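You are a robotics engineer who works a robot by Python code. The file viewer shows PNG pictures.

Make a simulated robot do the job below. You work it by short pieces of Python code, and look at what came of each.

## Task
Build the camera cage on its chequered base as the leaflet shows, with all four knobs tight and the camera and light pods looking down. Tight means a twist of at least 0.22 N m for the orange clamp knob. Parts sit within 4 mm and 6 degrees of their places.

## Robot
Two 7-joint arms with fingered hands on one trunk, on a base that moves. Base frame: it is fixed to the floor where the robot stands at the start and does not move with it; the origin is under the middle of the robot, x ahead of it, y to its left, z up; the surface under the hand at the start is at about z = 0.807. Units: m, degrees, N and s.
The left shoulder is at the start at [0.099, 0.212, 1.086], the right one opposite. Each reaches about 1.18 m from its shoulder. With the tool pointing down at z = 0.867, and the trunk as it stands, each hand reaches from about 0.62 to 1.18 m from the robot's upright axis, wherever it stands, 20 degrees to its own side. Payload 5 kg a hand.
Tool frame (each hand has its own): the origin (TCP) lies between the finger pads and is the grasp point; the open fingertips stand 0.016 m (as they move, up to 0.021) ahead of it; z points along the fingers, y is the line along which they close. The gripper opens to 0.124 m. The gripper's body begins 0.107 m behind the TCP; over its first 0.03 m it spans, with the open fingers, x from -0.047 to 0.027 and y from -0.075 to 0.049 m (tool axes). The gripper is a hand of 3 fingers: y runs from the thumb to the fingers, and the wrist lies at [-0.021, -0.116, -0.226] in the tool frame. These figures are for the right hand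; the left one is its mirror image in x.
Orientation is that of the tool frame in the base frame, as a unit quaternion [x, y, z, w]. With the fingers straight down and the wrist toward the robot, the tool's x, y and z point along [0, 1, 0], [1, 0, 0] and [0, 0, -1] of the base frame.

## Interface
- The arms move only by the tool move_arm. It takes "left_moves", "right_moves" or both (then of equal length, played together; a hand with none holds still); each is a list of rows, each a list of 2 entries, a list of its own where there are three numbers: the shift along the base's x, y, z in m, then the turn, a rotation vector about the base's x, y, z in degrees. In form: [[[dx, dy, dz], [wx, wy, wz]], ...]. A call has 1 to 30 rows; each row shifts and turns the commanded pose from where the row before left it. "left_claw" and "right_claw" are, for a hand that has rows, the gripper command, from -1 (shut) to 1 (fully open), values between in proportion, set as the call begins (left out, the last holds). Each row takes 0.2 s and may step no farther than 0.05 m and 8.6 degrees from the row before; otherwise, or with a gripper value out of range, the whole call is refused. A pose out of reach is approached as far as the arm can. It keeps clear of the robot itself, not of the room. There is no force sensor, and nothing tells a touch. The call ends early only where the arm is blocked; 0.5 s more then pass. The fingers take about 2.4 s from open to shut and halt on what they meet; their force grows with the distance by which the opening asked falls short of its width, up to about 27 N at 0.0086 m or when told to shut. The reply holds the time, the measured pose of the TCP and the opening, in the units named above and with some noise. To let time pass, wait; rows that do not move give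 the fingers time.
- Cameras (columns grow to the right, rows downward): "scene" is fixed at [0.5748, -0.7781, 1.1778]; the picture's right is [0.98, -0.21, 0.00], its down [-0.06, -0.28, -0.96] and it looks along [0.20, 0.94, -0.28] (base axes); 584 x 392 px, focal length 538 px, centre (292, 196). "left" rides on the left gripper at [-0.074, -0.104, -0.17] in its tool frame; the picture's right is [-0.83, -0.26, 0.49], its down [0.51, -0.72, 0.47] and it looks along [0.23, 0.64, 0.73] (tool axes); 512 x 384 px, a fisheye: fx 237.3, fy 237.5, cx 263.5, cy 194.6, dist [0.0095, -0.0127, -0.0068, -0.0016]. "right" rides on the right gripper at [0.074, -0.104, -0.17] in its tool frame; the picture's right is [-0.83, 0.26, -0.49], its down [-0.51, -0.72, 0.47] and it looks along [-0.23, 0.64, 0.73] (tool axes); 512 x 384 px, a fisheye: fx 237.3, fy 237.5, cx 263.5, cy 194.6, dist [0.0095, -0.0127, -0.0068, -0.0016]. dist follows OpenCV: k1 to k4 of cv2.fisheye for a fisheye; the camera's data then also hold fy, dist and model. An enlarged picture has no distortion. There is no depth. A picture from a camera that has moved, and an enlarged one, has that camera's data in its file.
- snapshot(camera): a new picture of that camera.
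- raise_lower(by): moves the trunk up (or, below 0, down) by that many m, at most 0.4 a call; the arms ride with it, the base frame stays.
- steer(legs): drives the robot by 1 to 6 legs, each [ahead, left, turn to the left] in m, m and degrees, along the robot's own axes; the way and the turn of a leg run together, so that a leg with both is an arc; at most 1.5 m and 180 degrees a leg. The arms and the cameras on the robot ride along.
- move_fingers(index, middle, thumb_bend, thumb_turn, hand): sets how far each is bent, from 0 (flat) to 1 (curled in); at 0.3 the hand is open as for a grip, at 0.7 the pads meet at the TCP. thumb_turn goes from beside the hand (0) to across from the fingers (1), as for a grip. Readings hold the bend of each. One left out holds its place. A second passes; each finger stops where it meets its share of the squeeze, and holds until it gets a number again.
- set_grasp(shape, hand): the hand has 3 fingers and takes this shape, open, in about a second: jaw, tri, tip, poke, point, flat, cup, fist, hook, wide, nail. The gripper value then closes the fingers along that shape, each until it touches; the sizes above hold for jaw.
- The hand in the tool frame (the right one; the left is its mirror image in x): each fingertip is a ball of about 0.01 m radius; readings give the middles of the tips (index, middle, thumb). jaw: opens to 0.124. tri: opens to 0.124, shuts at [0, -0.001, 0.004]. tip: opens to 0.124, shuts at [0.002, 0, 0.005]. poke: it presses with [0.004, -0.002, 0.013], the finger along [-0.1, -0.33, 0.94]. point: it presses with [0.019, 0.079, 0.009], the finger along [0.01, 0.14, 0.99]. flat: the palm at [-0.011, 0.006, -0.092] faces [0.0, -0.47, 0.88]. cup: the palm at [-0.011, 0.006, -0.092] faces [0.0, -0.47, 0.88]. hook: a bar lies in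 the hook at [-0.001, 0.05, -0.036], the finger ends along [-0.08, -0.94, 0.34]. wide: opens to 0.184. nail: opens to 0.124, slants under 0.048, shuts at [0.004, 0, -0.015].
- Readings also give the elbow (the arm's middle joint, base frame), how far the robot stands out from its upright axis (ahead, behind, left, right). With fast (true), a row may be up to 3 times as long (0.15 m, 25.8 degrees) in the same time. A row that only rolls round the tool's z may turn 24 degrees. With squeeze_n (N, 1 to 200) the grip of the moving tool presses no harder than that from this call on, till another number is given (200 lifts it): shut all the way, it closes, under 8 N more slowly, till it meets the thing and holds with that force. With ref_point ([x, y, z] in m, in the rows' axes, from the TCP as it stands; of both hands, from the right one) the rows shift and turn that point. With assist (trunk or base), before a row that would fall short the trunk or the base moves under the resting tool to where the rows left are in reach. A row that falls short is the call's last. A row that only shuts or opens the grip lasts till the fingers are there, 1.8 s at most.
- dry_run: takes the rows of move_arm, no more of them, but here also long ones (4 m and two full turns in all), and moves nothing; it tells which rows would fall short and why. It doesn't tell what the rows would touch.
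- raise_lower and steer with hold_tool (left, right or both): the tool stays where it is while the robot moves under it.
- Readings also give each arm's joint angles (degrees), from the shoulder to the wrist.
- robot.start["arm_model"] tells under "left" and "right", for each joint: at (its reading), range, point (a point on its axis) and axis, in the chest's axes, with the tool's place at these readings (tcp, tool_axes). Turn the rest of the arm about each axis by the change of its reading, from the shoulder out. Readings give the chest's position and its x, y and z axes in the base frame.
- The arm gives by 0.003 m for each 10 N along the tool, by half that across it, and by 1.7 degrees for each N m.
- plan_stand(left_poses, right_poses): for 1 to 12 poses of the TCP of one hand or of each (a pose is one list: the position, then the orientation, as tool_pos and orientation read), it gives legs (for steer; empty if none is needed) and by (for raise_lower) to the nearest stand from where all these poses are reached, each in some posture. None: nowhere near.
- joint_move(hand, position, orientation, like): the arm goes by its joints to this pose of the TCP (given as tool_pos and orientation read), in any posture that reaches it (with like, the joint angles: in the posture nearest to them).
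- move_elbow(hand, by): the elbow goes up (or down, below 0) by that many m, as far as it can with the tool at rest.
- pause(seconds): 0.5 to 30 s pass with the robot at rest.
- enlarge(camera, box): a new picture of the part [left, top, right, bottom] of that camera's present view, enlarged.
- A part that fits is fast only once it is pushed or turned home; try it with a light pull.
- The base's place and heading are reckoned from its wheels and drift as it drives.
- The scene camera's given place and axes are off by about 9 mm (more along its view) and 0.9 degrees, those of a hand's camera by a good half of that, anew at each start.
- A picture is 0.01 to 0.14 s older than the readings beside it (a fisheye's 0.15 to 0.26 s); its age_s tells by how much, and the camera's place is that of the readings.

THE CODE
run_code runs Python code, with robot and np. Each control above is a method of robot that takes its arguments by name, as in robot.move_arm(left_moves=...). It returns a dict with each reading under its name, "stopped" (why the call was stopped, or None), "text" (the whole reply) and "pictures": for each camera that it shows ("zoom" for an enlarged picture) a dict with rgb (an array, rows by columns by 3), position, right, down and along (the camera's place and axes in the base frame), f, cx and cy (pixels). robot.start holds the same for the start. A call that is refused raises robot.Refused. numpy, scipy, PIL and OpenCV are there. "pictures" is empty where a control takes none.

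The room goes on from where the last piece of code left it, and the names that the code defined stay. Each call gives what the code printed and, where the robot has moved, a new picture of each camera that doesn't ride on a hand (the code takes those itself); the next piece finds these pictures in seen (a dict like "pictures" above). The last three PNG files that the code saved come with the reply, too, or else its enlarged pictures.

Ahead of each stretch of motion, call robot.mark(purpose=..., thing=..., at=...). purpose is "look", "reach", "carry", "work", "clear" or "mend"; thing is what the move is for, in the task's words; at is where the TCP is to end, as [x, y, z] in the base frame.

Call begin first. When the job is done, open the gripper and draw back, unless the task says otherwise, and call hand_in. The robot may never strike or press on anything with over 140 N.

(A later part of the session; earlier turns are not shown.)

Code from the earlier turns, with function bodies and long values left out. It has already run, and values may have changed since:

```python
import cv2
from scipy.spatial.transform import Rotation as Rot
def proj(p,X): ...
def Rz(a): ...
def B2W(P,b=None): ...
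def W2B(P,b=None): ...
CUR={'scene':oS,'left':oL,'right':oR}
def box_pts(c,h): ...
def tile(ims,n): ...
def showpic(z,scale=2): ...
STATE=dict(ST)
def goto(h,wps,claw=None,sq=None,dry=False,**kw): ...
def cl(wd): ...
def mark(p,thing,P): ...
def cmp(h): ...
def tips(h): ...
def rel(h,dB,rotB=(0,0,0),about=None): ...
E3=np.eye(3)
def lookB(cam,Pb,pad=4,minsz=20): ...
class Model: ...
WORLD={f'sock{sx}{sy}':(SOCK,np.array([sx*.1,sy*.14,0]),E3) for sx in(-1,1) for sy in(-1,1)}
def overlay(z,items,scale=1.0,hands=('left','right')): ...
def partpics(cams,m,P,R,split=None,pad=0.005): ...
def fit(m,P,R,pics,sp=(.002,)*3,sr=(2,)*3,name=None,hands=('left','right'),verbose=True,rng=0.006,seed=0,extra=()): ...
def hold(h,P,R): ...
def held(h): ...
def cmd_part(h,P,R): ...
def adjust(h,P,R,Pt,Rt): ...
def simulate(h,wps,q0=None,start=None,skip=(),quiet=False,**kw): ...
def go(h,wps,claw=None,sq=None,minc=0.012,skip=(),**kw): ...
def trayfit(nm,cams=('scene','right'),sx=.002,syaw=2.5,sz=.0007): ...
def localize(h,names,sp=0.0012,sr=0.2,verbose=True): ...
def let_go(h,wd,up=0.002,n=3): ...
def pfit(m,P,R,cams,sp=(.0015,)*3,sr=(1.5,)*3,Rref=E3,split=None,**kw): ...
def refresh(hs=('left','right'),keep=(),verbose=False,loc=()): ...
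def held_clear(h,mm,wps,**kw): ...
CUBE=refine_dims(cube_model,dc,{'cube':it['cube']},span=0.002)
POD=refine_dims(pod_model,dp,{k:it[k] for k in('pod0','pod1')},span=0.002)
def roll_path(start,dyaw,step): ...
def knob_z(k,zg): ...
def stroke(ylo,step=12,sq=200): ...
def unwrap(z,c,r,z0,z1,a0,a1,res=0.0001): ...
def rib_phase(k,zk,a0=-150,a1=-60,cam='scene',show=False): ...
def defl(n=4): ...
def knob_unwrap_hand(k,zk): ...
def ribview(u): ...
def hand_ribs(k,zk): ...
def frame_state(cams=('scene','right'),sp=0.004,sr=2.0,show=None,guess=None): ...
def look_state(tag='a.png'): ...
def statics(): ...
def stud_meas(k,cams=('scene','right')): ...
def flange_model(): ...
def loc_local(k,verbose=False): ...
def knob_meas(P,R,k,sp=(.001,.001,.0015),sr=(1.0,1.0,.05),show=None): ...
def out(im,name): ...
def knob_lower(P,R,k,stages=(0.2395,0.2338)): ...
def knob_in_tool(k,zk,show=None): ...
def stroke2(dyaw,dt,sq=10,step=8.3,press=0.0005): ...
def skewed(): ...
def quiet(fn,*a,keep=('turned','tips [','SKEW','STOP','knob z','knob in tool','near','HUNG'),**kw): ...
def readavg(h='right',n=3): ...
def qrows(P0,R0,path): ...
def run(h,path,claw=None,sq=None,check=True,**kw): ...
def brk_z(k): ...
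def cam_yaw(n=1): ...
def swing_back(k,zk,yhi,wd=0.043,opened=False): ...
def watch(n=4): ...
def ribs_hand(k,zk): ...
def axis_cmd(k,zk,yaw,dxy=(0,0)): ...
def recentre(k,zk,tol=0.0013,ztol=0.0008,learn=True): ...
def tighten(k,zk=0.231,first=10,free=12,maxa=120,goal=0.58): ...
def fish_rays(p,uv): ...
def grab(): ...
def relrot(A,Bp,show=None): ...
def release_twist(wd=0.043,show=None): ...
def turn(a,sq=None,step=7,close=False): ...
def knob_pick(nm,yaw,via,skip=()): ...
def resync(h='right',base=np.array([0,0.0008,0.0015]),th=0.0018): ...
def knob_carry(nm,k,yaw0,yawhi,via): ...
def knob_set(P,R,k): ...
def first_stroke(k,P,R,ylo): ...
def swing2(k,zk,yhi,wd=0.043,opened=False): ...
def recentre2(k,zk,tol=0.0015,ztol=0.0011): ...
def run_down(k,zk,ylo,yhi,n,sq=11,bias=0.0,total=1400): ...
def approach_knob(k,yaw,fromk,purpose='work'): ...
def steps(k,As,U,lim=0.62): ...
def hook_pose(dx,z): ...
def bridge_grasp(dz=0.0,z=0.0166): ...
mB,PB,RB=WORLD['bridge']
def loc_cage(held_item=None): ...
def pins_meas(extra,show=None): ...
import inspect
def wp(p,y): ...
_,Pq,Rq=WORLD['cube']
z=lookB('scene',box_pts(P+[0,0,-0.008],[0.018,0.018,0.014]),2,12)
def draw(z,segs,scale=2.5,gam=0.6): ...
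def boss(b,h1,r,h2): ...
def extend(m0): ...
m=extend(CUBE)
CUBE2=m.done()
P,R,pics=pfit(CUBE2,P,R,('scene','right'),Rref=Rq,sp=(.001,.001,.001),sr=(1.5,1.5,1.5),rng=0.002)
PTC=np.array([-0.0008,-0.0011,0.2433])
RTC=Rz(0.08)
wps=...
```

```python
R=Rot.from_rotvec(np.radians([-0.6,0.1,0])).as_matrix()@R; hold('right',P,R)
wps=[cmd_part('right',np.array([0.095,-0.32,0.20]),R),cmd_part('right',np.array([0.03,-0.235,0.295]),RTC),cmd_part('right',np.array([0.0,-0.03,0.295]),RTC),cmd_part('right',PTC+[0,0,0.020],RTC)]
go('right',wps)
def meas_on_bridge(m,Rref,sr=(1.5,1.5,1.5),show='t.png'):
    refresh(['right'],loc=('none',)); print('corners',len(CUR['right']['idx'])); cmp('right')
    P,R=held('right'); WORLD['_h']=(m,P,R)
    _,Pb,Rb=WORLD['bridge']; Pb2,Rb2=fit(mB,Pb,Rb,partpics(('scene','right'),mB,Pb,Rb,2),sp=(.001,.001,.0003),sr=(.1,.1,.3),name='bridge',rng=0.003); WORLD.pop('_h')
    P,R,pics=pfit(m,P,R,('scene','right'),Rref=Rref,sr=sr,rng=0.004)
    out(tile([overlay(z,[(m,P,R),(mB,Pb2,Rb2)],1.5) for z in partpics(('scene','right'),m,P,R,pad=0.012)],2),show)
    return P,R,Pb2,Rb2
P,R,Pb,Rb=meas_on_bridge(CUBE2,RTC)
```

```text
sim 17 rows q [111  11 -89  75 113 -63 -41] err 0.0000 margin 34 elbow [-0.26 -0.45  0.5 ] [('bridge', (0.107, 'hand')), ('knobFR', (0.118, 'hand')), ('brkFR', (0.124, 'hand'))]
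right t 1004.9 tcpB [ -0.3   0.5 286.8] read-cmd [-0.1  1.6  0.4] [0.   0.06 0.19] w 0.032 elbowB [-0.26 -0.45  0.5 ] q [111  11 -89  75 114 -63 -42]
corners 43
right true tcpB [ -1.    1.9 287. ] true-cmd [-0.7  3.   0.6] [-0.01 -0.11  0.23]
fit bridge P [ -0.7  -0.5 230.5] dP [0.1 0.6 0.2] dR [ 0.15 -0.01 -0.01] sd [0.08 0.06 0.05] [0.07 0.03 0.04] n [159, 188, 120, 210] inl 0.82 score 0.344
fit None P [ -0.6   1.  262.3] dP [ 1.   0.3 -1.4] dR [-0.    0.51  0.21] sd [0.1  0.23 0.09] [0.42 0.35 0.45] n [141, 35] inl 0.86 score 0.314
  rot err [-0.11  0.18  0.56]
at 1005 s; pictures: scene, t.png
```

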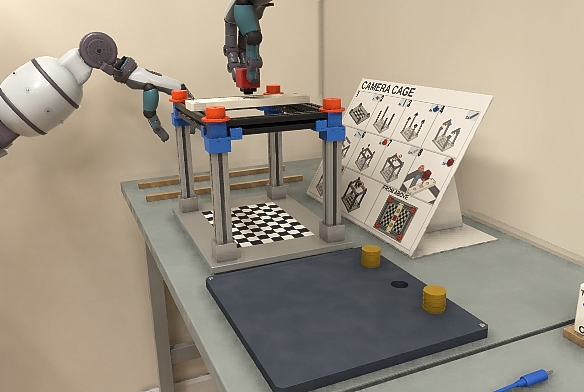

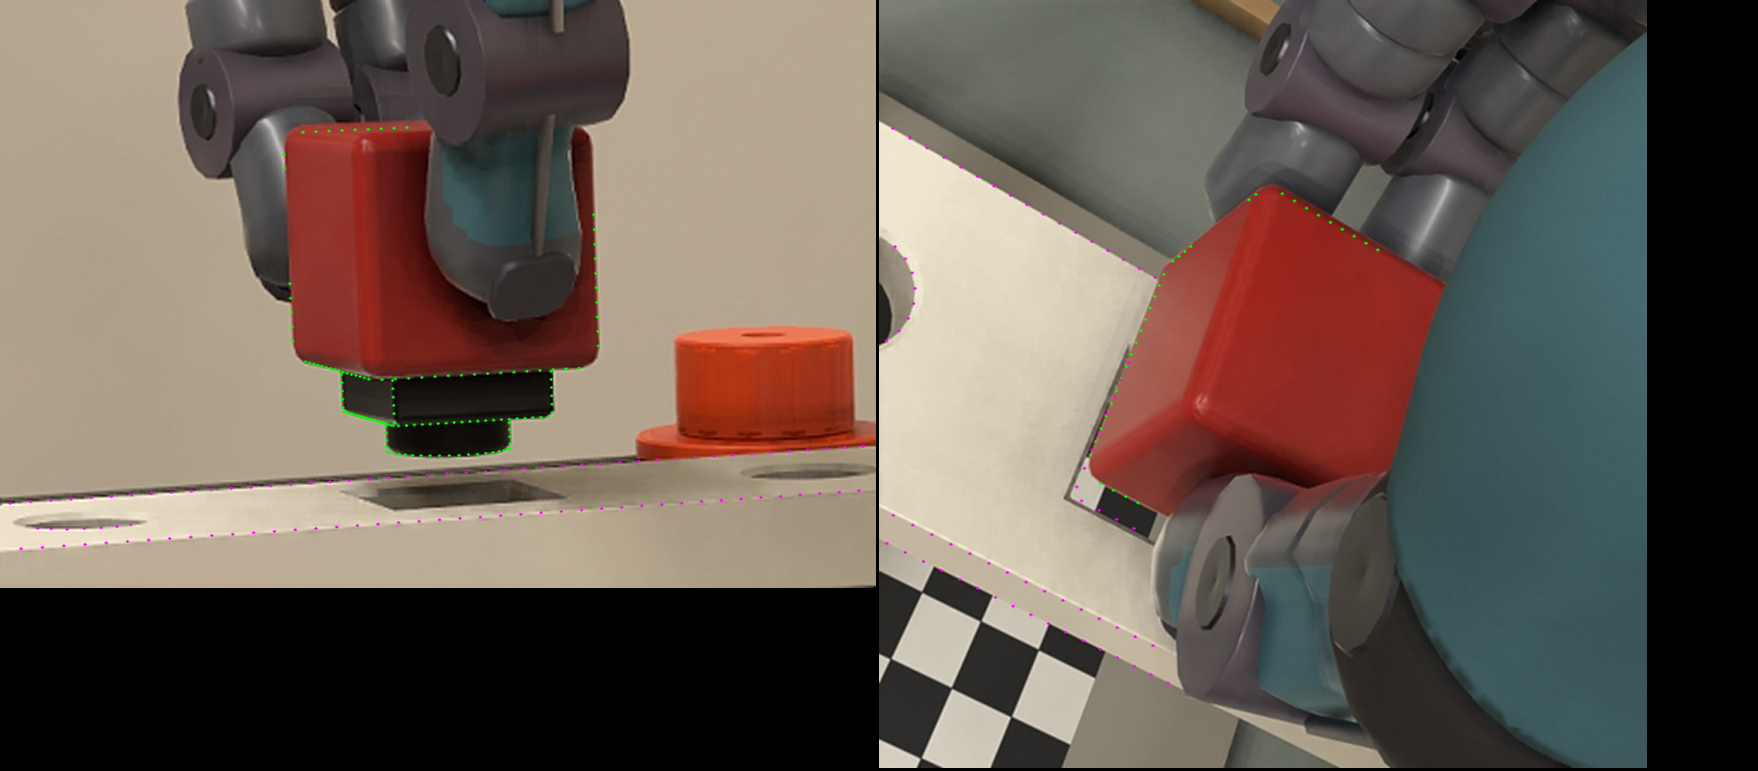

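```python
print(CUBE.r.max(),CUBE.p.max(0),CUBE.p.min(0))
rr=CUBE.r.max()
def mkcube(a,H,b,h1,h2):
    m=Model(); m.box((0,0,H/2),(a,a,H/2),r=rr,step=0.0015); m.box((0,0,-h1/2),(b,b,h1/2),step=0.0012,skip=((2,1),)); m.cyl((0,0),0.0089,-h2,-h1,step=0.001); m.circle((0,0,-h2),0.0089,-1,n=40); return m.done()
pics=partpics(('scene','right'),CUBE2,P,R)
for a,H,b,h1,h2 in[(.01775,.0325,.0119,.007,.012),(.01775,.033,.0119,.007,.012),(.01775,.0335,.0119,.007,.012),(.01775,.034,.0119,.007,.012),(.018,.0335,.0119,.007,.012),(.018,.034,.012,.007,.012),(.018,.034,.012,.0065,.0115),(.018,.034,.0118,.0068,.0118)]:
    print(a,H,b,h1,h2,end=' '); m=mkcube(a,H,b,h1,h2); P2,R2=fit(m,P,R,pics,sp=(.001,)*3,sr=(1,1,1),rng=0.002)
```

```text
0.002 [0.0177 0.0177 0.0325] [-0.0177 -0.0177  0.    ]
0.01775 0.0325 0.0119 0.007 0.012 fit None P [ -0.6   1.  262.5] dP [ 0.  -0.1  0.2] dR [ 0.23 -0.    0.11] sd [0.1  0.21 0.08] [0.38 0.31 0.39] n [160, 45] inl 0.81 score 0.316
0.01775 0.033 0.0119 0.007 0.012 fit None P [ -0.6   1.  262.6] dP [ 0.  -0.1  0.3] dR [ 0.47 -0.08  0.15] sd [0.1  0.22 0.08] [0.34 0.3  0.39] n [160, 46] inl 0.85 score 0.335
0.01775 0.0335 0.0119 0.007 0.012 fit None P [ -0.6   0.9 262.5] dP [ 0.  -0.1  0.1] dR [-0.11  0.09  0.07] sd [0.09 0.19 0.07] [0.3  0.29 0.39] n [160, 46] inl 0.88 score 0.348
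0.01775 0.034 0.0119 0.007 0.012 fit None P [ -0.6   0.8 262.5] dP [-0.  -0.3  0.1] dR [-0.16  0.12 -0.01] sd [0.09 0.18 0.08] [0.37 0.3  0.38] n [161, 46] inl 0.84 score 0.341
0.018 0.0335 0.0119 0.007 0.012 fit None P [ -0.5   0.9 262.5] dP [ 0.1 -0.2  0.1] dR [-0.11  0.21 -0.29] sd [0.09 0.18 0.07] [0.29 0.31 0.4 ] n [161, 46] inl 0.86 score 0.349
0.018 0.034 0.012 0.007 0.012 fit None P [ -0.6   0.6 262.5] dP [ 0.  -0.5  0.2] dR [-0.08  0.18 -0.26] sd [0.09 0.21 0.08] [0.37 0.32 0.4 ] n [162, 46] inl 0.78 score 0.334
0.018 0.034 0.012 0.0065 0.0115 fit None P [ -0.6   0.5 262.2] dP [-0.  -0.5 -0.1] dR [-0.89  0.49 -0.34] sd [0.09 0.21 0.08] [0.32 0.33 0.41] n [160, 47] inl 0.80 score 0.329
0.018 0.034 0.0118 0.0068 0.0118 fit None P [ -0.6   0.6 262.3] dP [ 0.  -0.5  0. ] dR [-0.38  0.47 -0.09] sd [0.09 0.2  0.08] [0.35 0.33 0.42] n [161, 46] inl 0.79 score 0.330
at 1005 s; pictures: 6079_zoom.png, 6080_zoom.png
```

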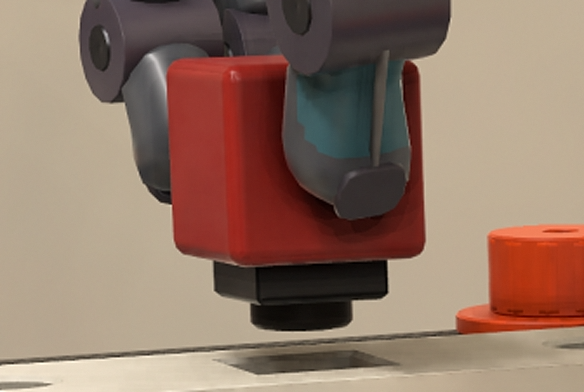

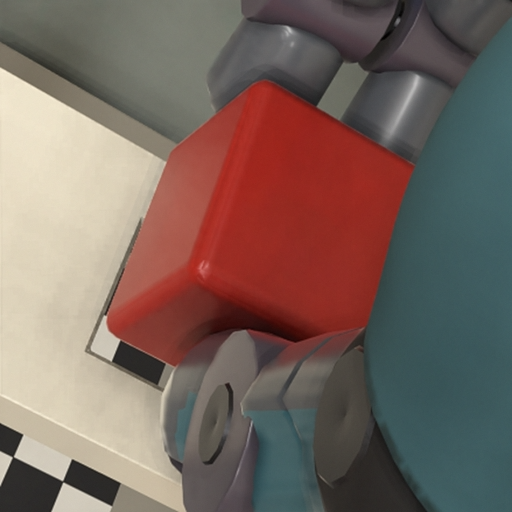

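```python
CUBE2=mkcube(.0179,.0335,.0119,.007,.012)
P,R=fit(CUBE2,P,R,pics,sp=(.001,)*3,sr=(1,1,1),rng=0.002); hold('right',P,R)
Pt=np.array([Pb[0],Pb[1]+0.0002,0.2522])
goto('right',[adjust('right',P,R,Pt,RTC)],v=0.005)
P,R,Pb,Rb=meas_on_bridge(CUBE2,RTC,sr=(.7,.7,.7))
```

```text
fit None P [ -0.5   0.9 262.5] dP [ 0.  -0.1  0.2] dR [-0.12  0.07 -0.29] sd [0.09 0.17 0.07] [0.3  0.3  0.38] n [161, 46] inl 0.92 score 0.353
right t 1006.6 tcpB [ -0.4  -0.5 278.2] read-cmd [0.1 2.  2.1] [0.09 0.28 0.02] w 0.032 elbowB [-0.26 -0.45  0.5 ] q [110  11 -89  75 113 -63 -41]
corners 42
right true tcpB [ -0.7  -0.5 277.3] true-cmd [-0.2  1.9  1.1] [-0.26  0.18  0.06]
fit bridge P [ -0.5  -0.5 230.5] dP [0.3 0.6 0.2] dR [ 0.13 -0.01  0.  ] sd [0.07 0.06 0.05] [0.08 0.03 0.05] n [150, 175, 107, 196] inl 0.81 score 0.342
fit None P [ -0.4  -1.3 252.5] dP [-0.1  0.3 -0.1] dR [ 0.06  0.11 -0.02] sd [0.1  0.19 0.08] [0.29 0.31 0.37] n [135, 46] inl 0.92 score 0.316
  rot err [-0.14  0.41 -0.22]
at 1007 s; pictures: scene, t.png
```

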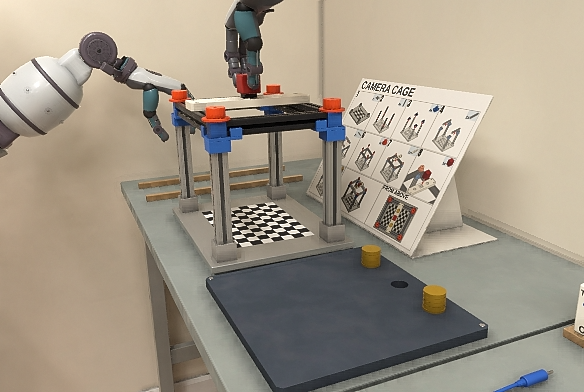

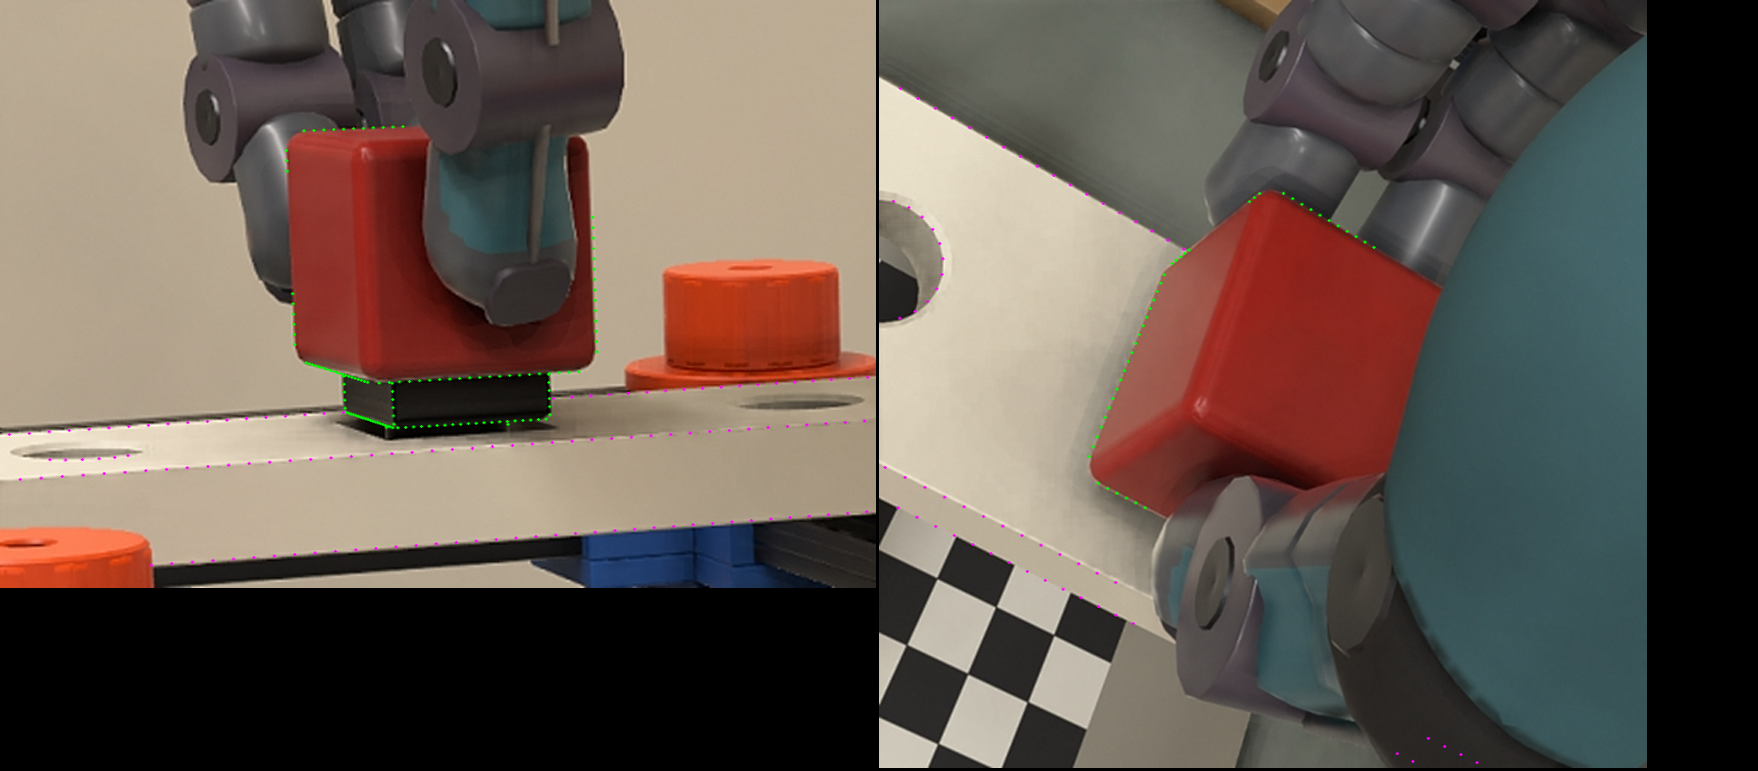

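```python
hold('right',P,R)
a=rel('right',[0,0.0006,-0.001]); b=rel('right',[0,0.0006,-0.0035]); c=rel('right',[0,0.0006,-0.0060])
run('right',[a,b,c])
P,R,Pb,Rb=meas_on_bridge(CUBE2,RTC,sr=(.7,.7,.7))
```

```text
right t 1008.0 tcpB [  0.3  -0.8 269.5] read-cmd [ 0.8  1.1 -0.6] [-0.14  0.3   0.02] w 0.032 elbowB [-0.26 -0.45  0.49] q [110  11 -89  75 112 -62 -42]
corners 36
right true tcpB [ -0.7  -1.2 270.7] true-cmd [-0.2  0.7  0.6] [-0.01  0.2   0.03]
fit bridge P [ -0.5  -1.8 230.6] dP [ 0.3 -0.7  0.3] dR [ 0.14 -0.02  0.08] sd [0.07 0.06 0.05] [0.08 0.03 0.05] n [147, 176, 113, 193] inl 0.79 score 0.336
fit None P [ -0.6  -1.8 246.2] dP [-0.2  0.   0.2] dR [ 0.08 -0.05 -0.04] sd [0.12 0.22 0.1 ] [0.3  0.36 0.43] n [83, 46] inl 0.82 score 0.282
  rot err [ 0.18  0.38 -0.29]
at 1008 s; pictures: scene, t.png
```

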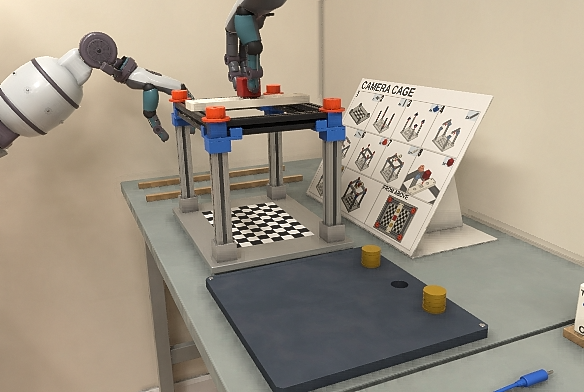

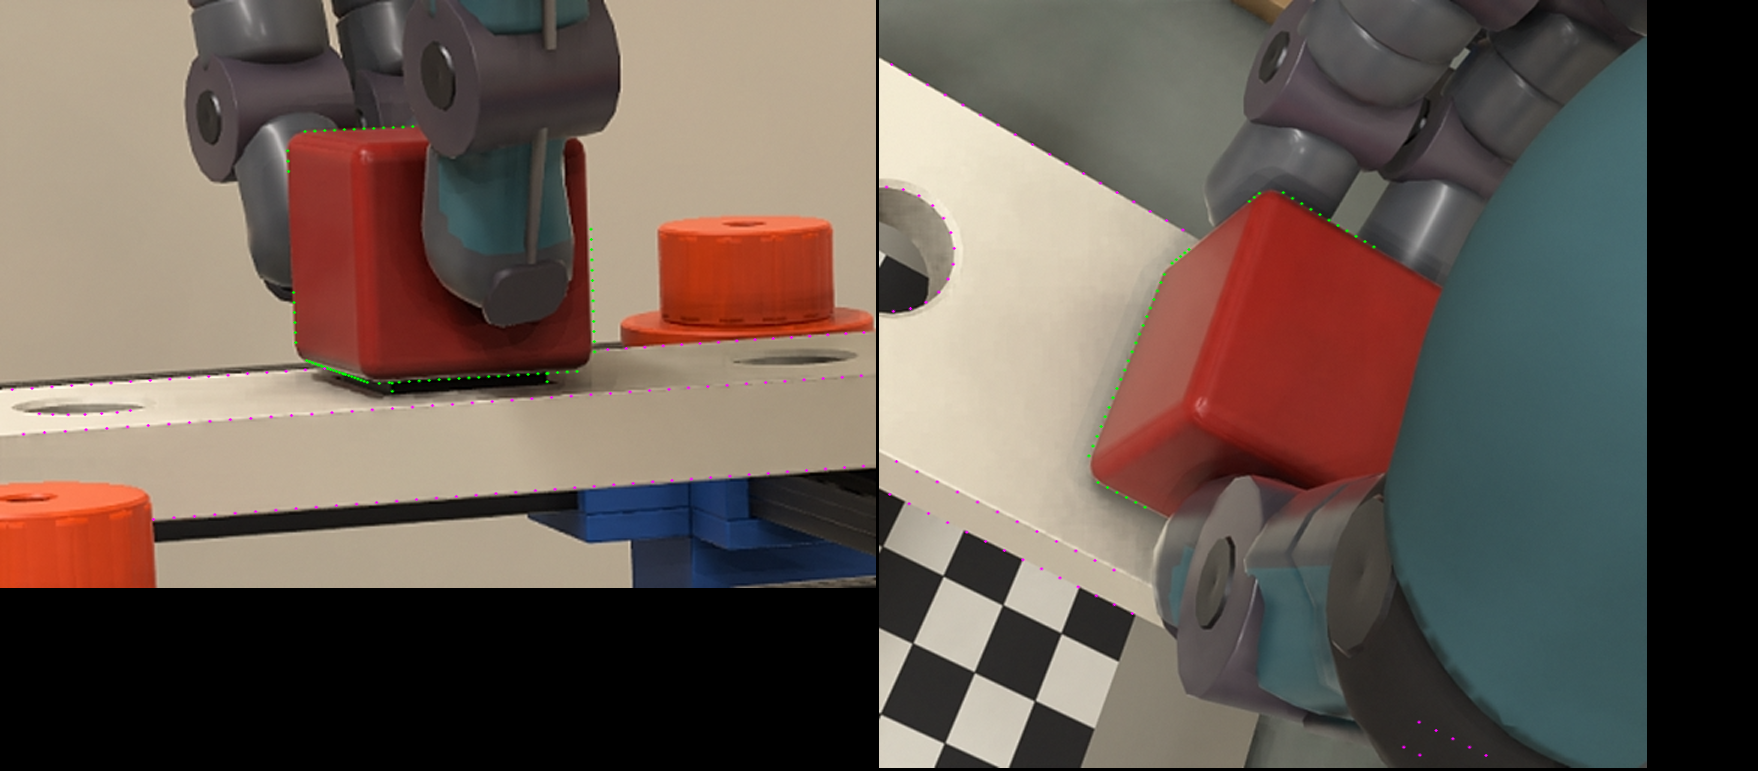

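```python
hold('right',P,R)
goto('right',[rel('right',[0,0,-0.0055])],v=0.003)
P,R,Pb,Rb=meas_on_bridge(CUBE2,RTC,sr=(.7,.7,.7))
```

```text
right t 1009.4 tcpB [  0.1  -2.6 268.8] read-cmd [ 0.6 -0.7  4.2] [ 0.08  0.16 -0.09] w 0.032 elbowB [-0.26 -0.45  0.49] q [110  11 -89  75 112 -62 -42]
corners 42
right true tcpB [ -0.9  -1.4 268. ] true-cmd [-0.4  0.5  3.4] [0.13 0.06 0.03]
fit bridge P [ -0.9  -2.  230.6] dP [-0.1 -0.9  0.3] dR [ 0.13 -0.01  0.09] sd [0.07 0.06 0.05] [0.08 0.03 0.05] n [147, 174, 110, 191] inl 0.80 score 0.341
fit None P [ -1.1  -2.9 244.6] dP [-0.3 -1.   1.1] dR [-0.46 -0.46 -0.16] sd [0.11 0.18 0.09] [0.3  0.35 0.41] n [77, 48] inl 0.90 score 0.278
  rot err [-0.13 -0.22 -0.45]
at 1010 s; pictures: scene, t.png
```

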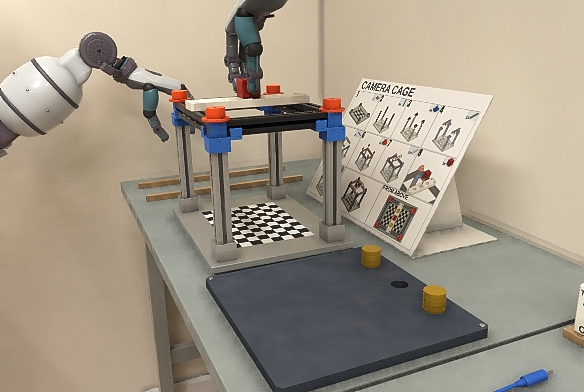

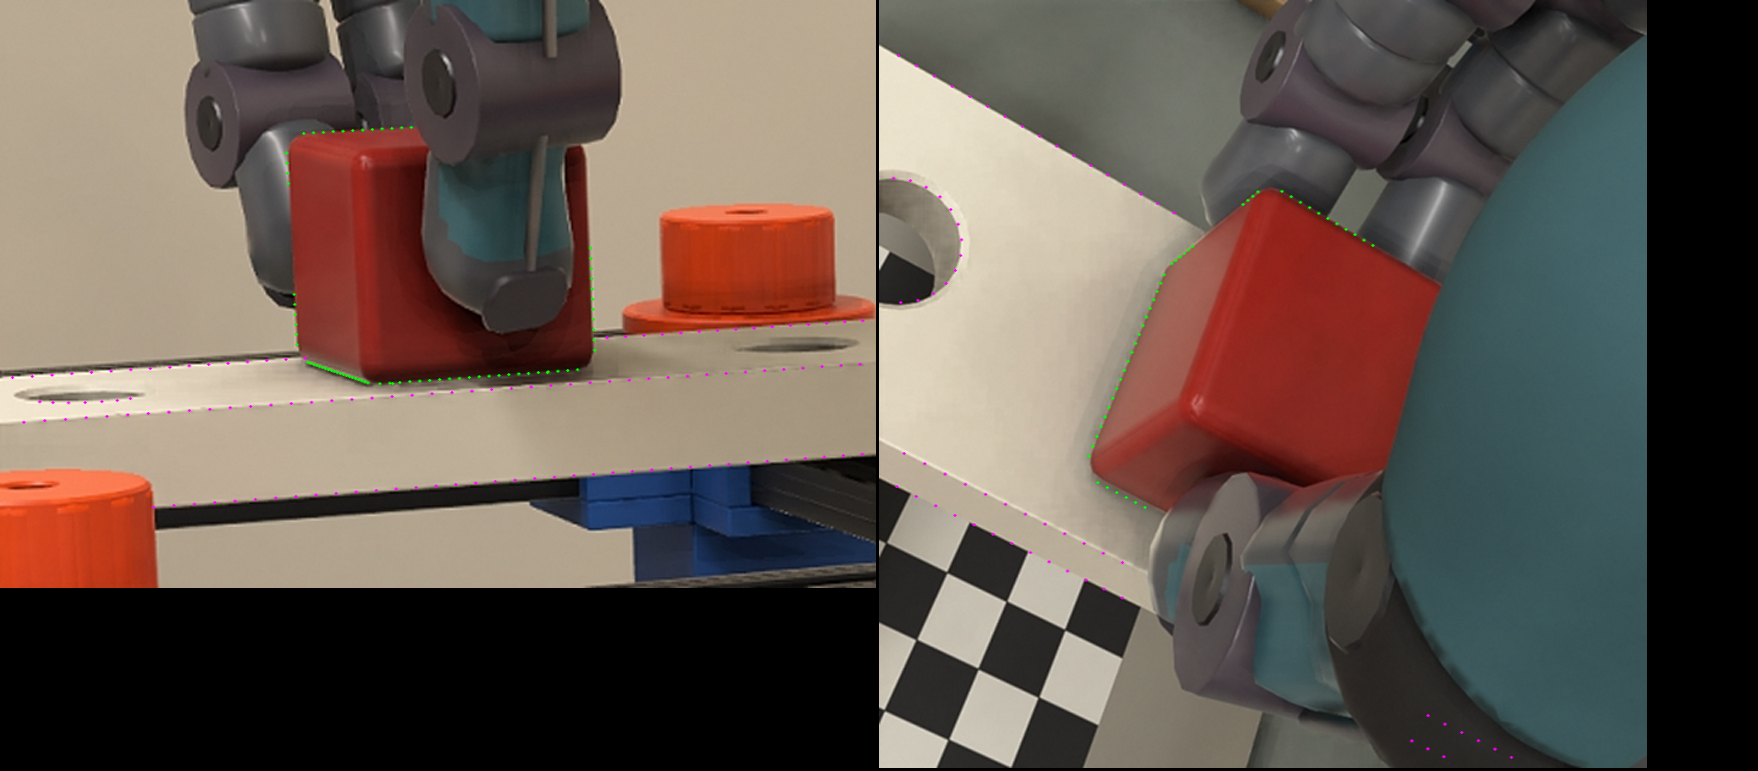

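```python
run('right',[rel('right',[0.0003,0.0013,0.002])])
mark('clear','camera cube',rel('right',[0,0,0.045])[0])
let_go('right',0.046,up=0.001)
goto('right',[rel('right',[0,0,0.044])],v=0.016)
refresh(['right'],loc=('none',)); print('corners',len(CUR['right']['idx'])); cmp('right')
WORLD['cube']=(CUBE2,np.array([-0.0008,-0.0015,0.2442]),Rz(0))
_,Pb,Rb=WORLD['bridge']; Pb,Rb=fit(mB,Pb,Rb,partpics(('scene','right'),mB,Pb,Rb,2),sp=(.001,.001,.0003),sr=(.1,.1,.3),name='bridge',rng=0.003)
P,R,pics=pfit(CUBE2,*WORLD['cube'][1:],('scene','right'),name='cube',sr=(.5,.5,1.5),rng=0.004); WORLD['cube']=(CUBE2,P,R)
out(tile([overlay(z,[(CUBE2,P,R),(mB,Pb,Rb)],1.5) for z in partpics(('scene','right'),CUBE2,P,R,pad=0.02)],2),'t.png')
```

```text
right t 1010.4 tcpB [  0.   -0.3 268.6] read-cmd [0.2 0.4 2. ] [-0.04  0.18  0.14] w 0.032 elbowB [-0.26 -0.45  0.49] q [110  11 -89  75 112 -62 -42]
right t 1012.2 tcpB [  1.1  -0.1 269.3] read-cmd [1.2 0.5 1.7] [-0.04  0.18  0.14] w 0.0458 elbowB [-0.26 -0.45  0.49] q [110  11 -89  76 112 -62 -41]
right t 1013.7 tcpB [ -0.3   0.4 313.5] read-cmd [-0.1  1.   1.9] [0.07 0.05 0.14] w 0.0458 elbowB [-0.26 -0.45  0.52] q [113  11 -88  75 114 -64 -41]
corners 36
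right true tcpB [ -1.7   0.7 313. ] true-cmd [-1.5  1.3  1.4] [-0.03 -0.1   0.04]
fit bridge P [ -1.   -1.4 230.6] dP [-0.2 -0.3  0.3] dR [0.13 0.02 0.09] sd [0.08 0.06 0.06] [0.08 0.04 0.04] n [147, 173, 99, 208] inl 0.75 score 0.338
fit cube P [ -1.3  -1.8 244.5] dP [-0.5 -0.3  0.3] dR [-0.19  0.06 -0.05] sd [0.09 0.12 0.06] [0.23 0.23 0.33] n [126, 89] inl 0.84 score 0.325
  rot err [-0.19  0.06 -0.05]
at 1014 s; pictures: scene, t.png
```

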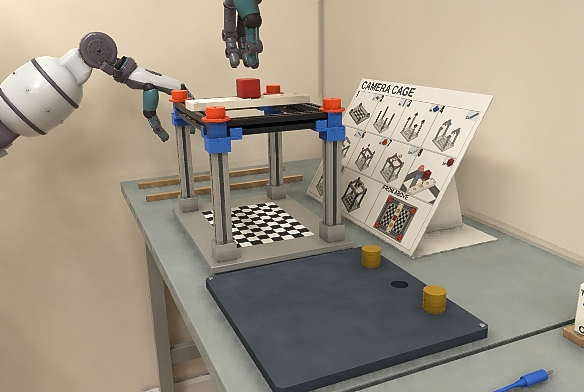

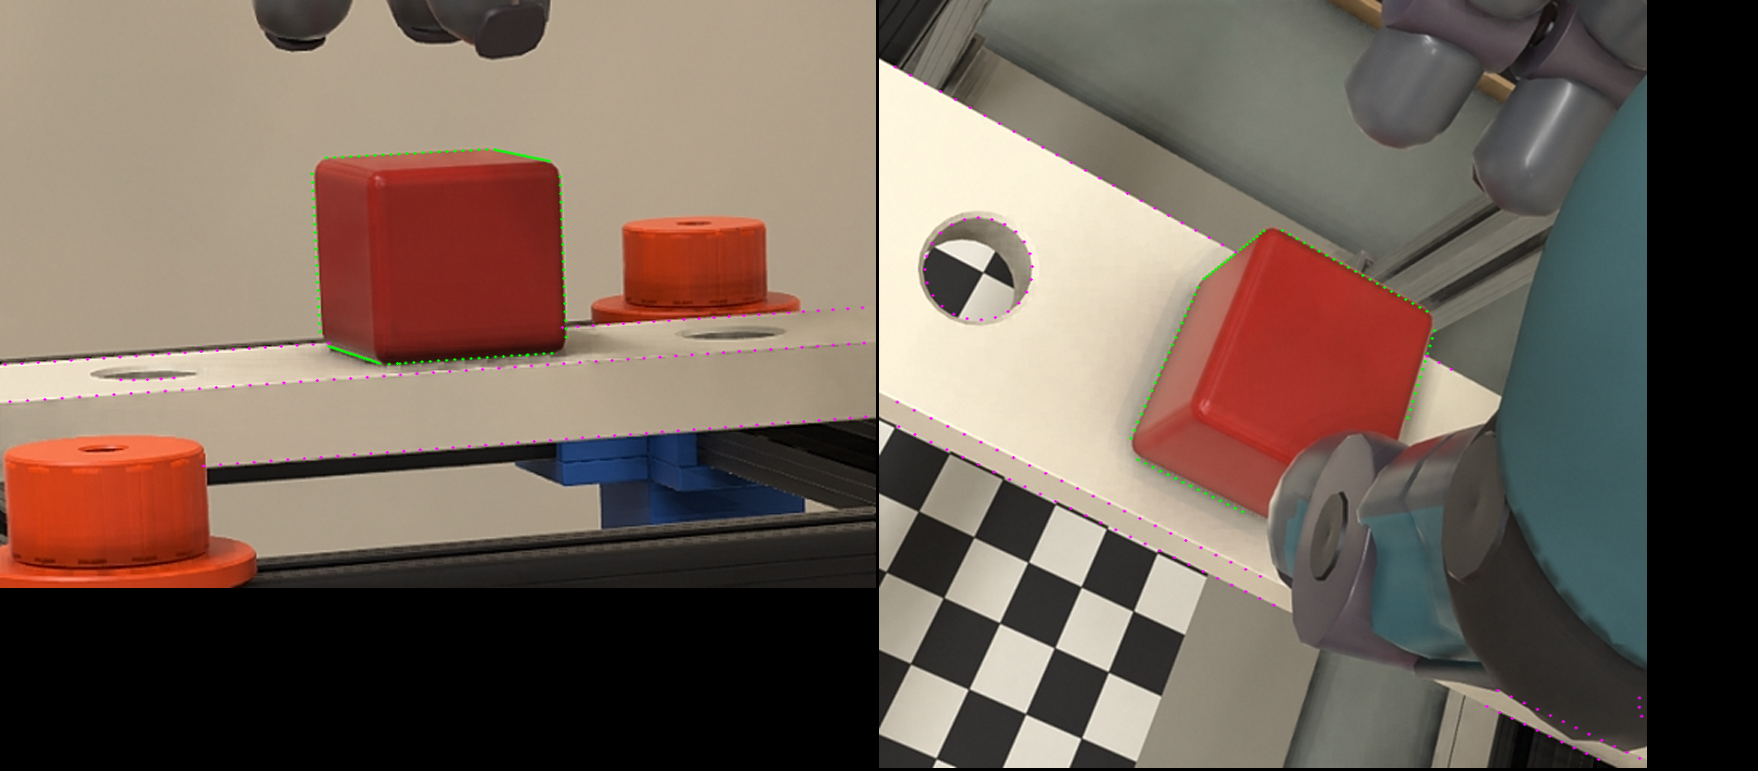

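```python
WORLD['bridge']=(mB,np.array([-0.0009,-0.0013,0.2305]),Rz(90.12))
_,Pq,Rq=WORLD['pod0']
wps=[wp([0.03,-0.23,0.315],90),wp([Pq[0]-0.01,Pq[1]-0.012,0.22],90),wp([Pq[0],Pq[1],0.11],90),wp([Pq[0],Pq[1],0.054],90)]
mark('reach','light pod',B2W(Pq+[0,0,0.021]))
go('right',wps,claw=cl(0.040),skip=('pod0',),minc=0.02)
refresh(['right'],loc=('none',)); print('corners',len(CUR['right']['idx'])); cmp('right')
localize('right',statics()+['pod0','pod1'],sp=0.0015,sr=0.22,verbose=False); cmp('right')
ims=trayfit('pod0')
out(tile(ims,2),'t.png')
print(np.round(np.array([W2B(t) for t in tips('right')])*1000,1))
```

```text
sim 16 rows q [ 95  15 -87  43 118 -70 -82] err 0.0000 margin 35 elbow [-0.29 -0.48  0.37] [('knobFR', (0.056, 'hand')), ('brkFR', (0.059, 'hand')), ('postFR', (0.063, 'hand'))]
right t 1017.7 tcpB [ 111.7 -265.9   53.4] read-cmd [ 2.5 -0.4  0.8] [-0.07  0.01 -0.03] w 0.0419 elbowB [-0.29 -0.48  0.37] q [ 95  15 -86  42 118 -71 -83]
corners 70
right true tcpB [ 110.7 -265.5   52.9] true-cmd [ 1.5 -0.   0.3] [-0.07 -0.09  0.04]
right true tcpB [ 110.7 -265.6   52.7] true-cmd [ 1.5 -0.2  0.1] [ 0.03 -0.    0.05]
fit pod0 P [ 107.6 -264.2   -0.2] dP [-0.1  0.   0.1] dR [-0.01  0.01  0.55] sd [0.1  0.15 0.16] [0.1  0.1  2.15] n [87, 66] inl 0.87 score 0.335
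  yaw 0.14
[[  98.9 -236.4   47.9]
 [ 122.6 -235.5   49.2]
 [ 111.2 -297.1   49.2]]
at 1018 s; pictures: scene, t.png
```

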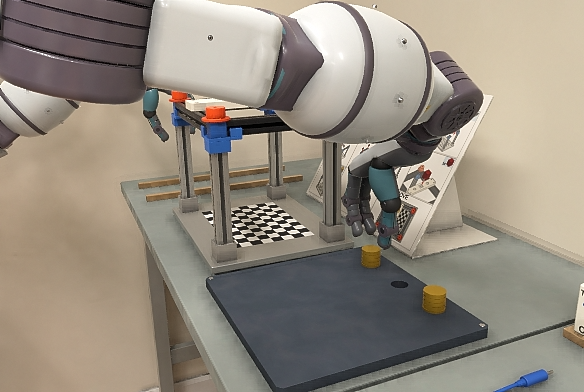

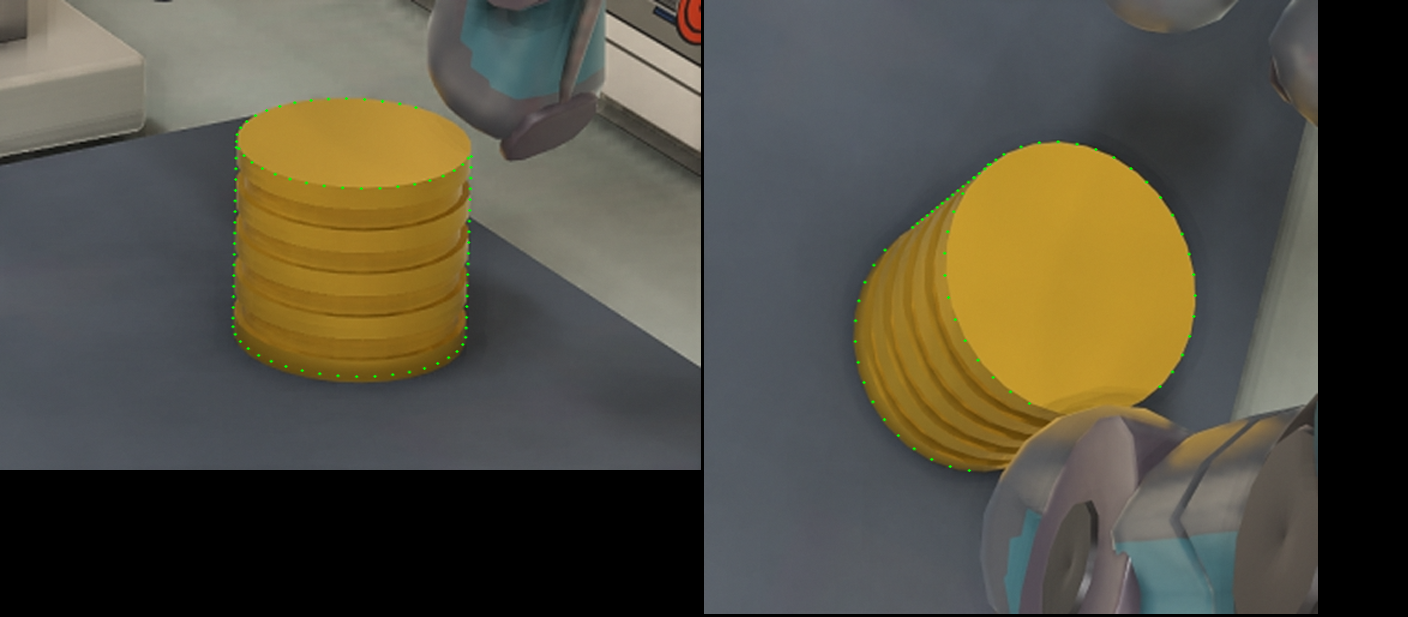

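```python
_,Pq,Rq=WORLD['pod0']
goto('right',[wp([Pq[0],Pq[1]+0.0005,0.040],90),wp([Pq[0],Pq[1]+0.0005,0.0205],90)],v=0.012,blend=0.005)
refresh(['right'],loc=('none',)); localize('right',statics()+['pod0','pod1'],sp=0.0015,sr=0.22,verbose=False); cmp('right'); print(np.round(np.array([W2B(t) for t in tips('right')])*1000,1))
```

```text
right t 1019.5 tcpB [ 107.6 -263.6   21.1] read-cmd [ 1.4 -0.   0.7] [ 0.05  0.09 -0.03] w 0.0419 elbowB [-0.29 -0.47  0.35] q [ 93  14 -86  40 117 -70 -84]
right true tcpB [ 106.6 -262.9   22.2] true-cmd [0.4 0.6 1.7] [-0.04  0.13  0.02]
[[  94.9 -233.7   17.3]
 [ 118.5 -232.8   18.5]
 [ 107.1 -294.4   18.7]]
at 1020 s; pictures: scene, 6191_zoom.png, 6192_zoom.png, 6193_zoom.png
```

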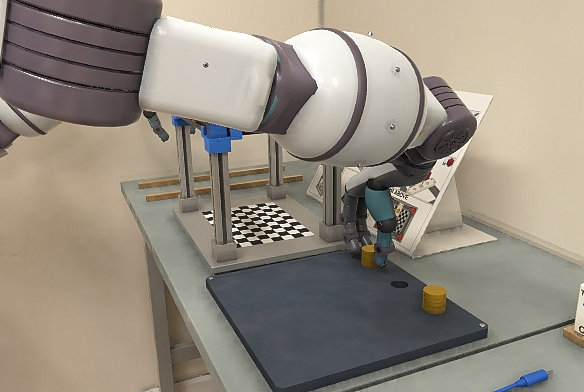

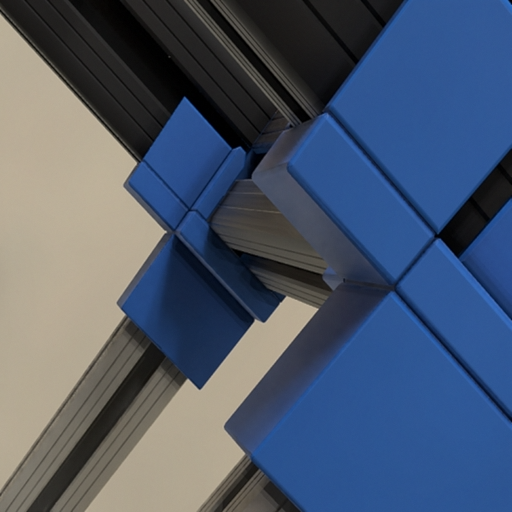

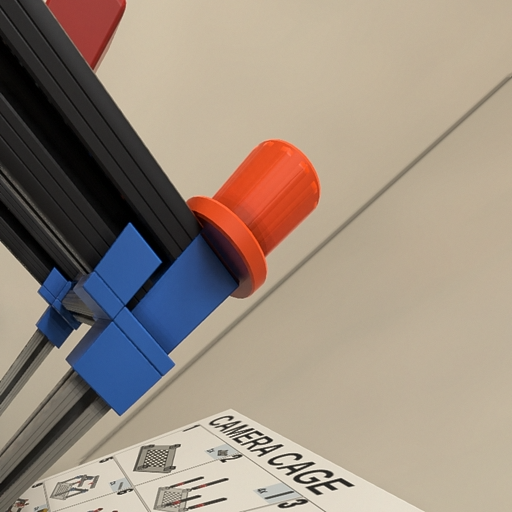

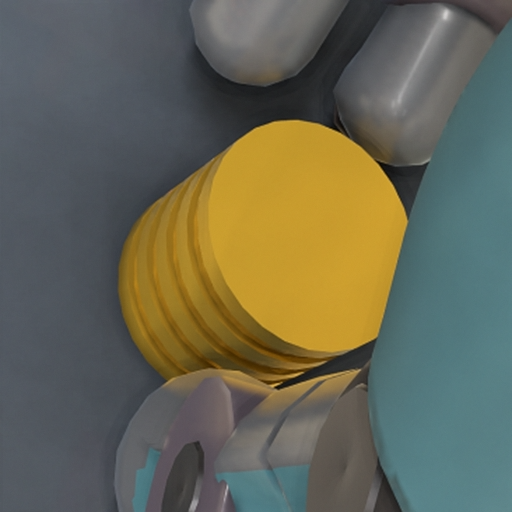

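```python
run('right',[rel('right',[0.0007,-0.0012,-0.0012])]*4,claw=-1,sq=10)
refresh(['right'],loc=('none',)); localize('right',statics()+['pod1'],sp=0.0015,sr=0.22,verbose=False); cmp('right'); print(np.round(np.array([W2B(t) for t in tips('right')])*1000,1),STATE['right_grip_width'])
P,R,pics=pfit(POD,Pq,E3,('scene','right'),name='pod0',sr=(2,2,.1))
out(tile([overlay(z,[(POD,P,R)],1.3) for z in partpics(('scene','right'),POD,P,R,pad=0.015)],2),'t.png')
```

```text
right t 1021.2 tcpB [ 107.3 -264.3   22.1] read-cmd [0.4 0.4 2.9] [ 0.04 -0.02 -0.03] w 0.0233 elbowB [-0.29 -0.47  0.35] q [ 93  14 -86  40 117 -70 -85]
right true tcpB [ 106.9 -264.    21.3] true-cmd [0.  0.7 2.1] [-0.07  0.08  0.01]
[[  94.3 -246.5   16.7]
 [ 118.8 -244.6   16.1]
 [ 107.  -287.1   17.8]] 0.0208
fit pod0 P [ 108.4 -264.1   -1. ] dP [ 0.8  0.1 -0.8] dR [-1.35  0.13  0.  ] sd [0.19 0.35 0.27] [0.86 0.57 0.1 ] n [33, 27] inl 0.80 score 0.381
  rot err [-1.35  0.13  0.  ]
at 1022 s; pictures: scene, t.png
```

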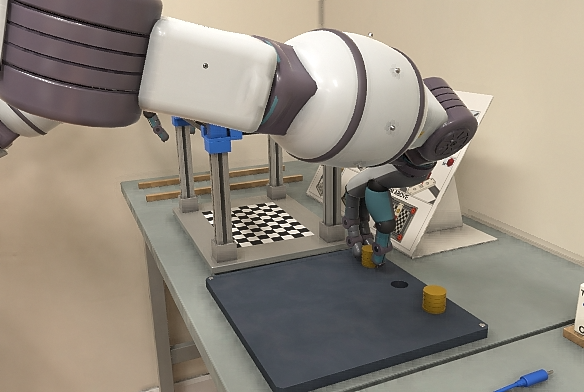

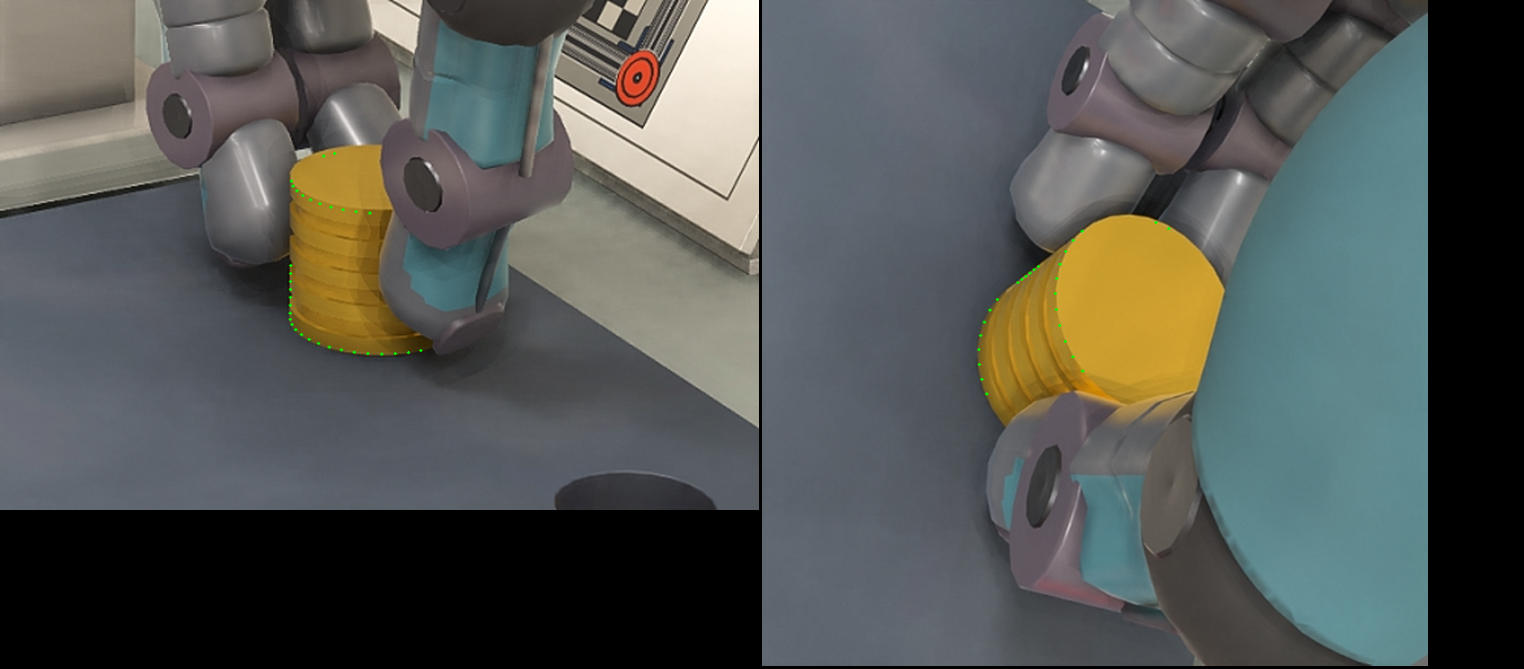

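```python
hold('right',P,R); WORLD.pop('pod0')
PTP=np.array([-0.0009+0.055,-0.0012,0.2440])
mark('carry','light pod',B2W(PTP+[0,0,0.022]))
goto('right',[rel('right',[0,0,0.055])],v=0.010)
refresh(['right'],loc=('none',)); localize('right',statics()+['pod1'],sp=0.0015,sr=0.22,verbose=False); cmp('right'); print(np.round(np.array([W2B(t) for t in tips('right')])*1000,1),STATE['right_grip_width'])
P,R=held('right')
P,R,pics=pfit(POD,P,R,('scene','right'),sp=(.002,.002,.002),sr=(4,4,.1))
z=lookB('scene',box_pts(P+[0,0,0.004],[0.018,0.018,0.024]),2,12)
a=np.linspace(0,2*np.pi,40)[:,None]
out(tile([draw(z,[np.c_[0.009*np.cos(a),0.009*np.sin(a),-0.010+0*a]@R.T+P],2,0.8)]+[overlay(z,[(POD,P,R)],1.2) for z in partpics(('right',),POD,P,R,pad=0.01)],2),'t.png')
```

```text
right t 1023.4 tcpB [ 105.8 -265.2   76.2] read-cmd [-1.2 -0.4  2. ] [ 0.04 -0.02  0.08] w 0.0201 elbowB [-0.29 -0.49  0.38] q [ 96  17 -86  46 117 -71 -80]
right true tcpB [ 106.4 -264.4   75.3] true-cmd [-0.5  0.4  1.1] [0.07 0.06 0.05]
[[  93.3 -247.6   69.4]
 [ 118.3 -244.9   70.2]
 [ 106.5 -287.5   71.8]] 0.0201
fit None P [ 108.3 -265.    53.3] dP [ 0.4 -0.7  0.3] dR [-1.39 -1.7   0.  ] sd [0.18 0.34 0.24] [0.87 0.52 0.1 ] n [34, 28] inl 0.87 score 0.379
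  rot err [-2.6  -1.59  0.03]
at 1024 s; pictures: scene, t.png
```

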